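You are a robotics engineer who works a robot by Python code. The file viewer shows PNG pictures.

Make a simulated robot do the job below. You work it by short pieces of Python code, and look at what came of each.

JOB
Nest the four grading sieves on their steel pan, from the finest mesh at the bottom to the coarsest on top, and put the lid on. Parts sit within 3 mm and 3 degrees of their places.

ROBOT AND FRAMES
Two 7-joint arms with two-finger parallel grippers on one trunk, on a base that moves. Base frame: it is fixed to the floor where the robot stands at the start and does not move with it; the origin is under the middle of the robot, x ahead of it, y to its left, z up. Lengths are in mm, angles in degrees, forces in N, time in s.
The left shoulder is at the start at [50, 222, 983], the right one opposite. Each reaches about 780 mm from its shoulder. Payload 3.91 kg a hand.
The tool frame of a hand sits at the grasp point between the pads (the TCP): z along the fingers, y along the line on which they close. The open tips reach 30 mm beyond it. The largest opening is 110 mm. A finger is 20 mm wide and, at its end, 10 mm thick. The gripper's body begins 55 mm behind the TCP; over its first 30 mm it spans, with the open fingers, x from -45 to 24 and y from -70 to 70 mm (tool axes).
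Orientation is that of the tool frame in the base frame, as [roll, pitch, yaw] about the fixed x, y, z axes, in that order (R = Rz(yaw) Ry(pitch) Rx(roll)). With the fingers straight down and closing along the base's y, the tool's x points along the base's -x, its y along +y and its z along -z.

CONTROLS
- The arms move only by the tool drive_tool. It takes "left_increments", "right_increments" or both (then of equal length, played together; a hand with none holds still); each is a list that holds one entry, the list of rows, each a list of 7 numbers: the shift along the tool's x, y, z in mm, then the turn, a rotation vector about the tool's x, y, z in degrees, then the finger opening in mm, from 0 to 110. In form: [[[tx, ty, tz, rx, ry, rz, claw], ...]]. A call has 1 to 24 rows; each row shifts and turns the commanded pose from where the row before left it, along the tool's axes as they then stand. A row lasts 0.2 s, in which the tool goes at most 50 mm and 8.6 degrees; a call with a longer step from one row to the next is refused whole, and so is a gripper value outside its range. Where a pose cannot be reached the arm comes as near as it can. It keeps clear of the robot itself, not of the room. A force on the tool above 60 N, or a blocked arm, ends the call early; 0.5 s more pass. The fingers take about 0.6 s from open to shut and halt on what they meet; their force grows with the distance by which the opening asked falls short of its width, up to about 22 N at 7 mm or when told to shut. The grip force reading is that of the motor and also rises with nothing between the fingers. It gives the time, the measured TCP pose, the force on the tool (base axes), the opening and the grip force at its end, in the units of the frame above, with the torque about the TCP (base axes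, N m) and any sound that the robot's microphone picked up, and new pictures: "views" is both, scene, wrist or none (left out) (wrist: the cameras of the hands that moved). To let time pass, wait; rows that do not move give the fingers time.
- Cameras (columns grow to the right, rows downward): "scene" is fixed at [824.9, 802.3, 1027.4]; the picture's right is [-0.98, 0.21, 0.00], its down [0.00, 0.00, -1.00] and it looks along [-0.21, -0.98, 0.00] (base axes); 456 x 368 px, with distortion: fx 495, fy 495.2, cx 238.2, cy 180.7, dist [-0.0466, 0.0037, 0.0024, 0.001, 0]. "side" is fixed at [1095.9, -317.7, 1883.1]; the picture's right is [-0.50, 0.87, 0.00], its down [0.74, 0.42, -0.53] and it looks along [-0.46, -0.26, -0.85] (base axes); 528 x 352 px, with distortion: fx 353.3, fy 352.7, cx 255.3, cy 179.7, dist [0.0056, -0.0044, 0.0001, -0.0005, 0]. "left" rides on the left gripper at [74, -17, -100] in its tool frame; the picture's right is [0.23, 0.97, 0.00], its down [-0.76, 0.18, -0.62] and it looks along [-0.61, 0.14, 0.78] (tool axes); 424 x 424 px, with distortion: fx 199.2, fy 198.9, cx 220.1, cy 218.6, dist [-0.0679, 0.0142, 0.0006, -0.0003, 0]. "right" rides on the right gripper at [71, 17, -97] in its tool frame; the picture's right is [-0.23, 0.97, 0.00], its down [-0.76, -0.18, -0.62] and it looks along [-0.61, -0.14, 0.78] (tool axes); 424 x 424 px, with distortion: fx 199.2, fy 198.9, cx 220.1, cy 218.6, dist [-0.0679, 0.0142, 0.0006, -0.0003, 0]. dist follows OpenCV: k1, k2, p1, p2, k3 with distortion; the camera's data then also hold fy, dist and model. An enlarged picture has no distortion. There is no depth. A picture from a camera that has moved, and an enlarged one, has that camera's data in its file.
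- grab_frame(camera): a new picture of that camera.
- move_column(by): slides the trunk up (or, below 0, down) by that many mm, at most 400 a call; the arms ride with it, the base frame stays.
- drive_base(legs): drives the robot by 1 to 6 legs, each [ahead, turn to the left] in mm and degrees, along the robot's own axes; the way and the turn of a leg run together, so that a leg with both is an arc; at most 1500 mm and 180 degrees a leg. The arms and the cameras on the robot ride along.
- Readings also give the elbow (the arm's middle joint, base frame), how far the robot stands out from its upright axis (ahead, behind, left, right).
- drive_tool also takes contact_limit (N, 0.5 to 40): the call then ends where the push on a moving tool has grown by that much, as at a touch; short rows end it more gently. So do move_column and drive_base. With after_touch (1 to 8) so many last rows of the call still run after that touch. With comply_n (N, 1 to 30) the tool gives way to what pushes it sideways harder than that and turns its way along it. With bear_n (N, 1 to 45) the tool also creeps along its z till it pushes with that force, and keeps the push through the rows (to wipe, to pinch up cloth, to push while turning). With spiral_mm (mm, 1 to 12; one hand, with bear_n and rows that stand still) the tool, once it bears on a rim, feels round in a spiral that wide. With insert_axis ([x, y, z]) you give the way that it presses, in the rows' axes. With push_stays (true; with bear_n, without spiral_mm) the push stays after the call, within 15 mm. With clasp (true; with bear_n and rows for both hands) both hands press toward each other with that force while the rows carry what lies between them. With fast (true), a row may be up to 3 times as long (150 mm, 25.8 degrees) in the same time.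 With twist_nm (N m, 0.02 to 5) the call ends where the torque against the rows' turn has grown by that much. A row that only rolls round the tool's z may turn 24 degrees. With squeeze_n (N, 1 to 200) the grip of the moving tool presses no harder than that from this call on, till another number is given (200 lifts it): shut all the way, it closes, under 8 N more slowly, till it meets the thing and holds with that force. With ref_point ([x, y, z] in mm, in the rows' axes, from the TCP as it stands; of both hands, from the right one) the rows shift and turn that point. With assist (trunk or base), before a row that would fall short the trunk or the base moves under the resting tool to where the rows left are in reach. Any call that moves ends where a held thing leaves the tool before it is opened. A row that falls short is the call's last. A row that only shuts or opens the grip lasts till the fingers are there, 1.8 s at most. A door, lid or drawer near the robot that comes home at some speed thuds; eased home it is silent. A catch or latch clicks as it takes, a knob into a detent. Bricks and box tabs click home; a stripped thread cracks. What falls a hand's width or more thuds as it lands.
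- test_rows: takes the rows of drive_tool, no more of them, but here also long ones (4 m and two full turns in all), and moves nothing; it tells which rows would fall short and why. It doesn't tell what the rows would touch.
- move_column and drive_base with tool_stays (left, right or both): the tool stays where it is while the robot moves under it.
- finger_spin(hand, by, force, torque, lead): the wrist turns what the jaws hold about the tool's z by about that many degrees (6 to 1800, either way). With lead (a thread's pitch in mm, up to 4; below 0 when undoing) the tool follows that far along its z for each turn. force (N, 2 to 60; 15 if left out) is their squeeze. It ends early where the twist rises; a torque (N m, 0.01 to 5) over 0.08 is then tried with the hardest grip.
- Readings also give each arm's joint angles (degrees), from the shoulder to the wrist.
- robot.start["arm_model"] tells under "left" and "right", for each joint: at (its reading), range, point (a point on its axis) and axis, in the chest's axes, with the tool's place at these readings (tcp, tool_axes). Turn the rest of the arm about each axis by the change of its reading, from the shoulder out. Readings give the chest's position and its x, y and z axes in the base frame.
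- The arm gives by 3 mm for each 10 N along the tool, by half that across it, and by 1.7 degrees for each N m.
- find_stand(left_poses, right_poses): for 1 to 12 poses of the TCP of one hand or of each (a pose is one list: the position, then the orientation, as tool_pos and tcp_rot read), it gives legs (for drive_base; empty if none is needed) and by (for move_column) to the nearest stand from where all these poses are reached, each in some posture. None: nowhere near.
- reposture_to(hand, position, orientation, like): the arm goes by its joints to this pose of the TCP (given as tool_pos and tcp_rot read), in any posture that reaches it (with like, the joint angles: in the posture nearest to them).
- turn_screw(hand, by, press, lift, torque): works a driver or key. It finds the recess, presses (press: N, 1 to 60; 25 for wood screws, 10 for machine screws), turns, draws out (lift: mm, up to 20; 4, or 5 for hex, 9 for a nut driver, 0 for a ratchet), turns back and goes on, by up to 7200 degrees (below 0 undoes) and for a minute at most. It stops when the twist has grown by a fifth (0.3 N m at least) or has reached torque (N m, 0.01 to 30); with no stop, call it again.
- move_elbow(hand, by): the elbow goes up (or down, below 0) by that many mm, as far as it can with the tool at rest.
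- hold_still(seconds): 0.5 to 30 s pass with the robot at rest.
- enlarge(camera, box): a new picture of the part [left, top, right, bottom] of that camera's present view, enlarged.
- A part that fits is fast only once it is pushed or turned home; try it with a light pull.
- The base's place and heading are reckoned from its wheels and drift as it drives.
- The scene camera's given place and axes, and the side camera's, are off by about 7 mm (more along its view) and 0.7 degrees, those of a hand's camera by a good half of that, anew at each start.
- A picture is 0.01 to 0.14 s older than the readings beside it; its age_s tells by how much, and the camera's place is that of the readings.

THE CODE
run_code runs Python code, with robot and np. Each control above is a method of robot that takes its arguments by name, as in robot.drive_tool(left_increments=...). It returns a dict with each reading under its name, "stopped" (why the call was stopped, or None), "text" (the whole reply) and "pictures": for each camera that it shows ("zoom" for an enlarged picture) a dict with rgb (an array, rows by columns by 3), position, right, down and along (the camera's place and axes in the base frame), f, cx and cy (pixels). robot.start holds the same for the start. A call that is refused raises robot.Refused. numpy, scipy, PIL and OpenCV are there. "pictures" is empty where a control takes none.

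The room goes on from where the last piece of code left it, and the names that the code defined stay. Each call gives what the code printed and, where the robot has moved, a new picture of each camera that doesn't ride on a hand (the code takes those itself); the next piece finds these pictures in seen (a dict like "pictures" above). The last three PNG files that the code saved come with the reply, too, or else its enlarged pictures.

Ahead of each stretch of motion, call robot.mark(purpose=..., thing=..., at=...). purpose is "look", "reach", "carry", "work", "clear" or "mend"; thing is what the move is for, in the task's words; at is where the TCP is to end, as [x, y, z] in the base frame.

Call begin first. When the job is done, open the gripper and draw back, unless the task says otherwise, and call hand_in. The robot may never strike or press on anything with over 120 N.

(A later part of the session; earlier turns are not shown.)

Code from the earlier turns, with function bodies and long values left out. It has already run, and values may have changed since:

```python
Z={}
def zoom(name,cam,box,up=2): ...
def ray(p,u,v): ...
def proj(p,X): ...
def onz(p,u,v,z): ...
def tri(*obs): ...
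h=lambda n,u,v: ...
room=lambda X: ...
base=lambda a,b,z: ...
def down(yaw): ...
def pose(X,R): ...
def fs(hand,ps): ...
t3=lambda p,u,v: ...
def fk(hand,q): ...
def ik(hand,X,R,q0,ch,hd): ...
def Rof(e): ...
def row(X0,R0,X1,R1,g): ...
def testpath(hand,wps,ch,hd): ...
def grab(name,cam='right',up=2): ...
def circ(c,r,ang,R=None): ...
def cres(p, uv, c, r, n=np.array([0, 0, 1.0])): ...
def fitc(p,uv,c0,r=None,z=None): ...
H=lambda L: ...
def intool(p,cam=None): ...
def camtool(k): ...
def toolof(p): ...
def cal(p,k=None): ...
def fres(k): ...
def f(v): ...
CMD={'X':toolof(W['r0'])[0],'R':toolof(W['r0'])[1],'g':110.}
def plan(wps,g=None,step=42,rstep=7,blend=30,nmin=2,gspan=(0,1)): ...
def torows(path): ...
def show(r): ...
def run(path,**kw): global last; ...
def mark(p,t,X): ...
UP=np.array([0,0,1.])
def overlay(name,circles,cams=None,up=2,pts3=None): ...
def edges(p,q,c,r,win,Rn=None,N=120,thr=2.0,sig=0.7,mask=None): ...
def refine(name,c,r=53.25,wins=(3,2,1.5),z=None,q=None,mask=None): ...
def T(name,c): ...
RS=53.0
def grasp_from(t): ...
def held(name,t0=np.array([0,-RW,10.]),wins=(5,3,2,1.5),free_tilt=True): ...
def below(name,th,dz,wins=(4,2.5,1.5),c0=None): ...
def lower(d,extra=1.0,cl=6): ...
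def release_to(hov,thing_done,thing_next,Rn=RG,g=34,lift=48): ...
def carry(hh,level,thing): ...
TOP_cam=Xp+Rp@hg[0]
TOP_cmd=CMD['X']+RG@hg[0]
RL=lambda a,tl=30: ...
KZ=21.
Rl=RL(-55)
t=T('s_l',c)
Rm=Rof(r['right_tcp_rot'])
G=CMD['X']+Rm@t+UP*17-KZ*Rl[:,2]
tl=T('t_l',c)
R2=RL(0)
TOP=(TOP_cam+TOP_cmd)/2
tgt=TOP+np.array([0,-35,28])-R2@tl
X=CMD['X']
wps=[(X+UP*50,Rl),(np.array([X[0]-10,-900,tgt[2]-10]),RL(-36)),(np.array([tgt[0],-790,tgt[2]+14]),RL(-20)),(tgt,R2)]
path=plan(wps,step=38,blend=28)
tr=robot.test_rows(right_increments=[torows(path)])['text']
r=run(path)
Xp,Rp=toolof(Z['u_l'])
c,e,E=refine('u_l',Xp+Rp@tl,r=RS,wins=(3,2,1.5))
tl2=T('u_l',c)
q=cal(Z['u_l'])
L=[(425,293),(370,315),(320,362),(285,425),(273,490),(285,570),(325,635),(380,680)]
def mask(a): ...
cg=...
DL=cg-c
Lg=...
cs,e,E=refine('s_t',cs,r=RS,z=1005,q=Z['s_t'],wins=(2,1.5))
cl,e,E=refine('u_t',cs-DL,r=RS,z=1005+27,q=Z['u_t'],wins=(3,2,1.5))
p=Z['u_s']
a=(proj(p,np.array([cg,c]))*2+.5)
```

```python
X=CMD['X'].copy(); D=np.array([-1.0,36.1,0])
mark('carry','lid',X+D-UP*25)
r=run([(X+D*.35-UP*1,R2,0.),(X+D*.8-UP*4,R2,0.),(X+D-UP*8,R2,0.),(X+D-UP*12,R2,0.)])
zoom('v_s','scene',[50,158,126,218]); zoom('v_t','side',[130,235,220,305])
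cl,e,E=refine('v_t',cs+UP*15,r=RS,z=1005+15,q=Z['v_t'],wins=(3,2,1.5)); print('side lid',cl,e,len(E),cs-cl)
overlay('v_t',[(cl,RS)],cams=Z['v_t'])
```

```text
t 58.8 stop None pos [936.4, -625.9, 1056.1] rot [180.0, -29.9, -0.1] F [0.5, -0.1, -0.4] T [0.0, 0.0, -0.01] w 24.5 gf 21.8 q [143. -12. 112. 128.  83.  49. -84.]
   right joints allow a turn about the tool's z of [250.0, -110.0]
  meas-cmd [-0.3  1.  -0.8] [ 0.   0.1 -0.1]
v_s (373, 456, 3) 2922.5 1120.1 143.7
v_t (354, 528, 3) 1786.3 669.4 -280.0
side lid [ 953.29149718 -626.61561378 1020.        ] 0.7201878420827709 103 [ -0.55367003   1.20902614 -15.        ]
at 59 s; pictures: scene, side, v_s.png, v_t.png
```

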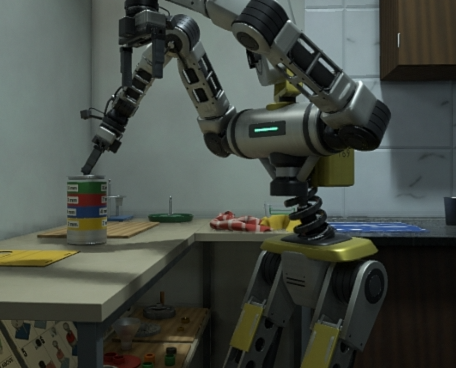

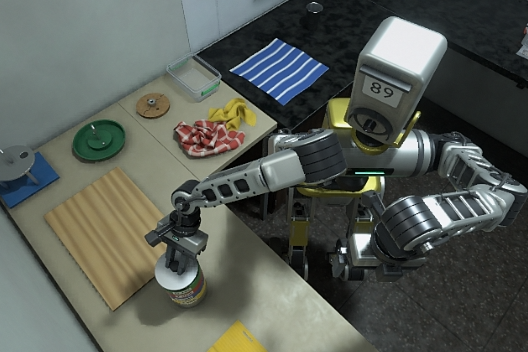

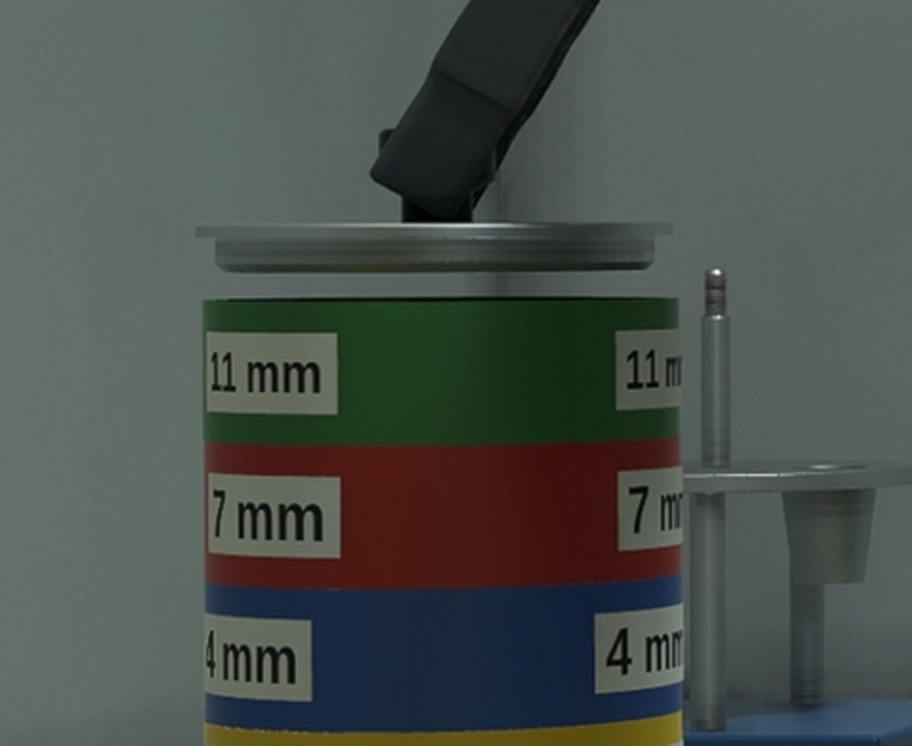

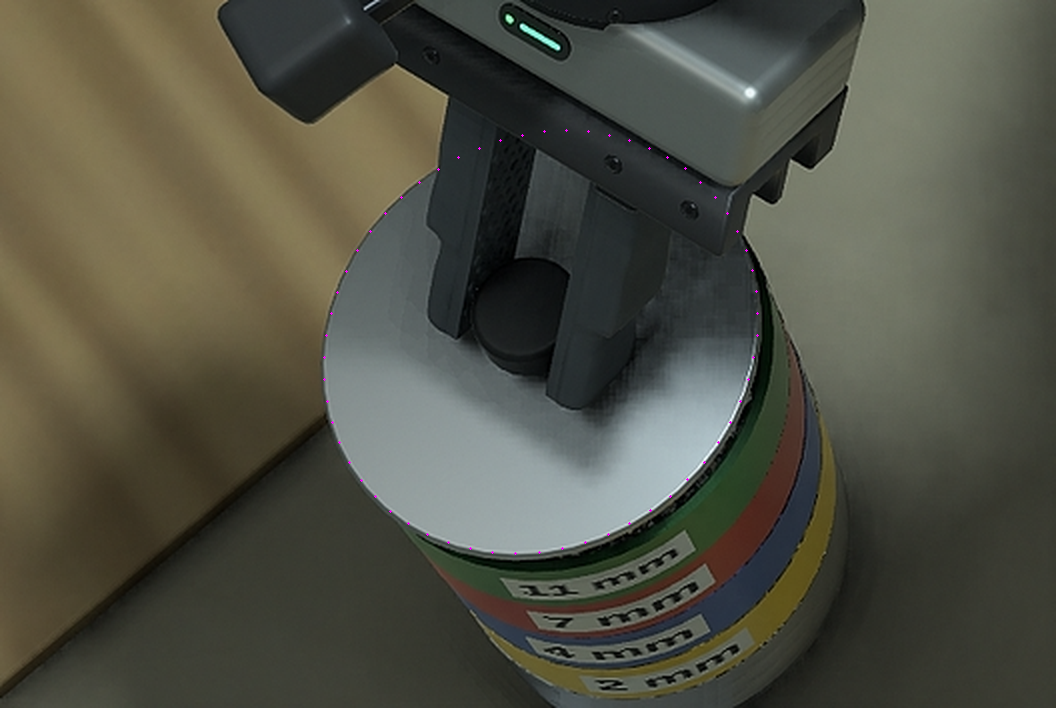

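```python
X=CMD['X'].copy(); D=np.array([-1.4,1.0,0])
mark('carry','lid',X+D-UP*14.3)
r=run([(X+D*.8-UP*2,R2,0.),(X+D-UP*5,R2,0.),(X+D-UP*9,R2,0.),(X+D-UP*13,R2,0.),(X+D-UP*15.5,R2,0.),(X+D-UP*17.5,R2,0.)],contact_limit=8)
zoom('w_s','scene',[50,158,126,218])
```

```text
t 60.3 stop None pos [933.3, -624.5, 1042.9] rot [180.0, -30.3, 0.1] F [0.3, 1.1, 6.7] T [0.02, -0.01, 0.04] w 24.5 gf 21.9 q [142. -11. 114. 129.  87.  47. -88.]
   right joints allow a turn about the tool's z of [260.0, -110.0]
  meas-cmd [-2.   1.4  3.5] [ 0.  -0.3  0.1]
w_s (373, 456, 3) 2922.5 1120.1 143.7
at 60 s; pictures: scene, side, w_s.png
```

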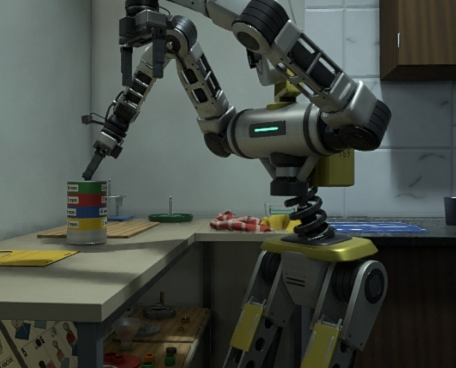

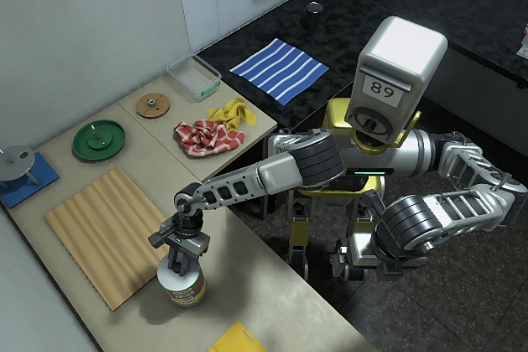

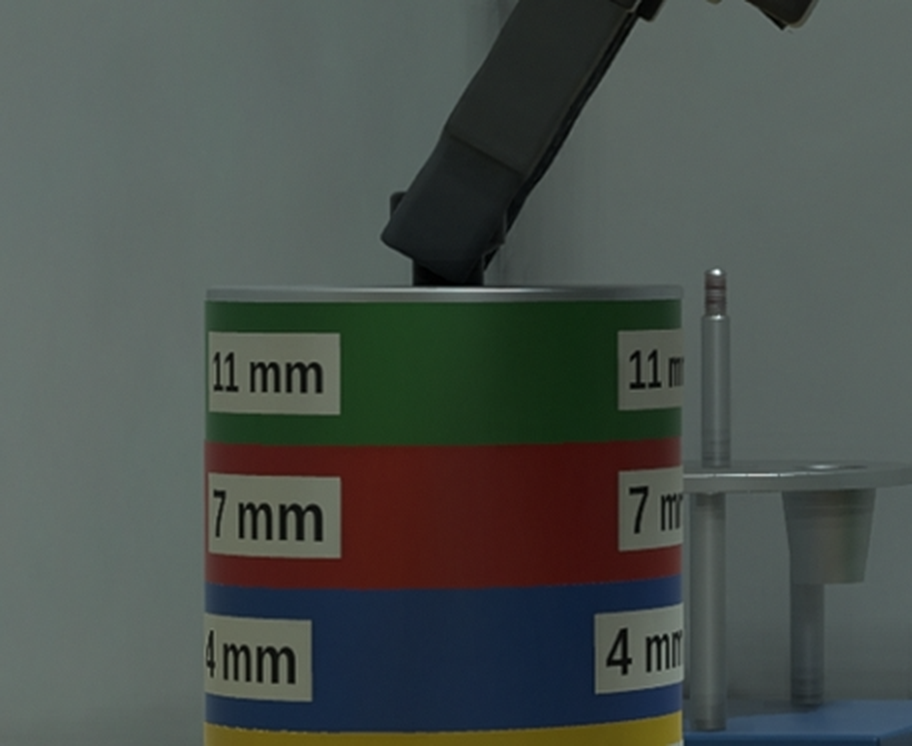

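```python
X=CMD['X'].copy(); X1=X+UP*3.5
p1=[(X1,R2,0.),(X1,R2,56.)]
sav=dict(CMD); CMD.update(X=X1,g=56.)
end=X1+np.array([-15,-90,95])
p2=plan([(X1+np.array([-4,0,50]),R2),(end,R2)],g=80,blend=20,step=36)
CMD.update(sav)
tr=robot.test_rows(right_increments=[torows(p1+p2)])['text']; print(len(p2),tr); assert tr.startswith('every')
mark('clear','lid',end)
r=run(p1+p2)
zoom('x_s','scene',[40,168,140,252]); zoom('x_t','side',[135,240,225,310]); grab('r8')
```

```text
6 every row is in reach
t 62.7 stop None pos [918.2, -715.0, 1136.8] rot [-179.7, -30.0, 0.0] F [0.3, 0.1, 0.7] T [-0.02, 0.0, -0.02] w 79.7 gf 0.1 q [151.  -4.  96. 115.  63.  60. -80.]
   right joints allow a turn about the tool's z of [260.0, -100.0]
  meas-cmd [-2.1  0.9 -1.1] [ 0.26 -0.    0.15]
x_s (373, 456, 3) 2178.3 884.5 57.1
x_t (354, 528, 3) 1784.1 643.6 -304.7
at 63 s; pictures: scene, side, x_s.png, x_t.png, r8.png
```

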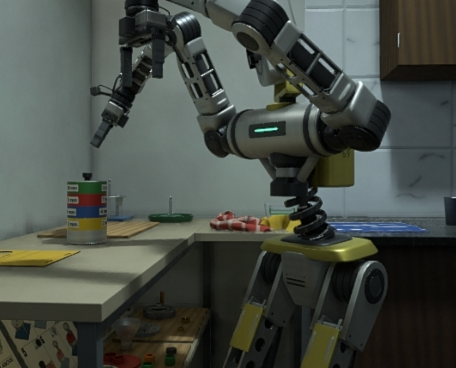

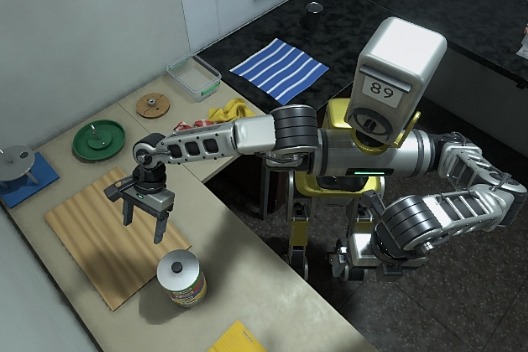

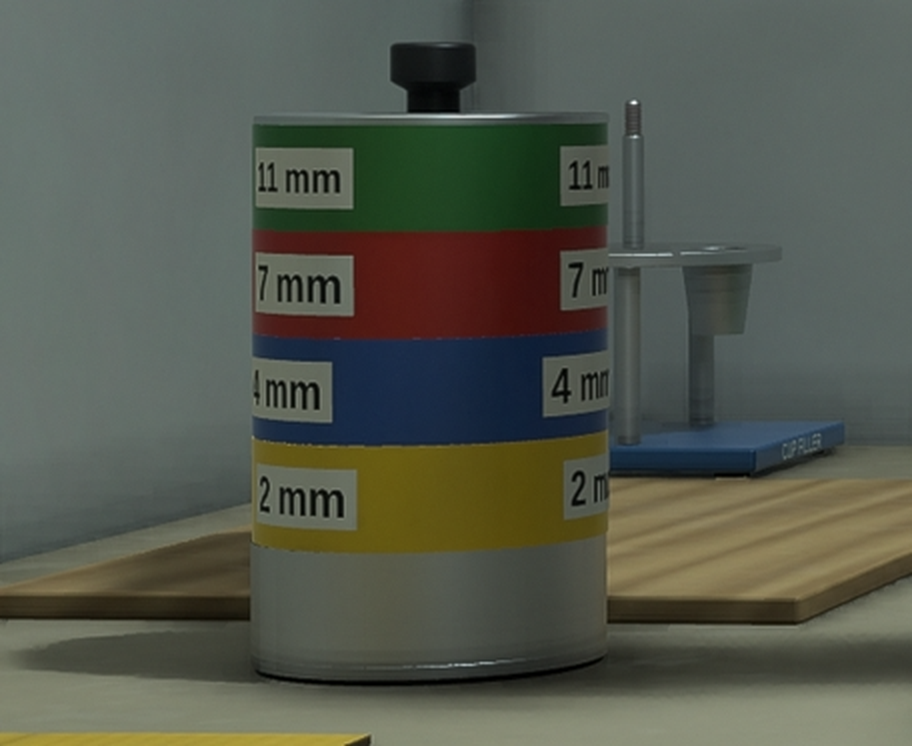

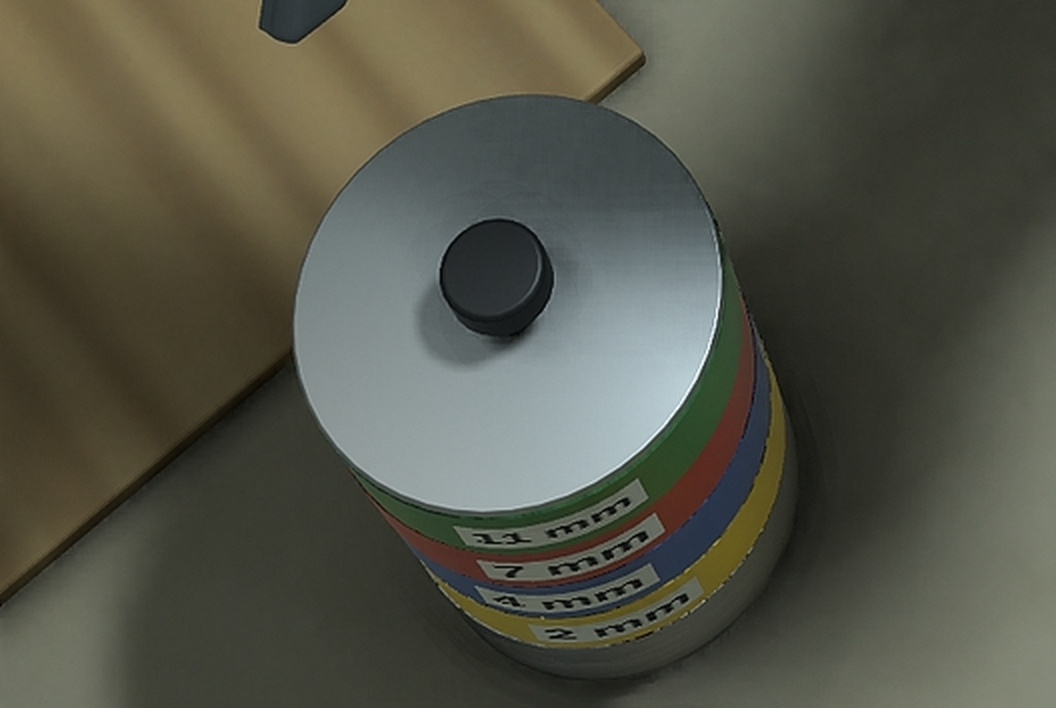

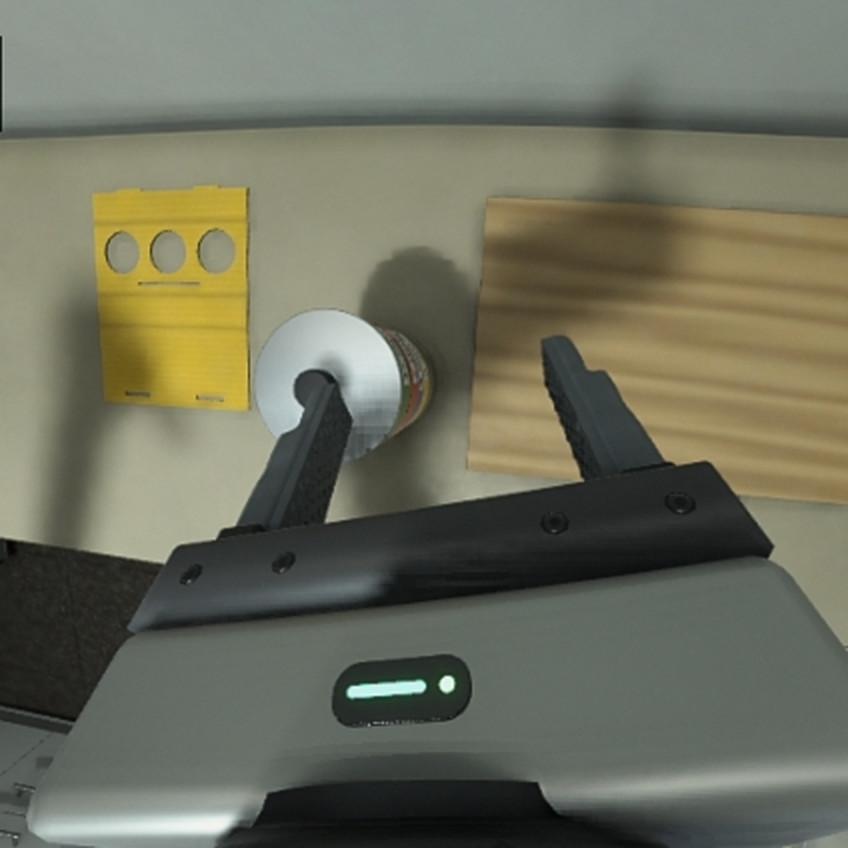

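Request:
hand_in()

```text
Handed in.
```

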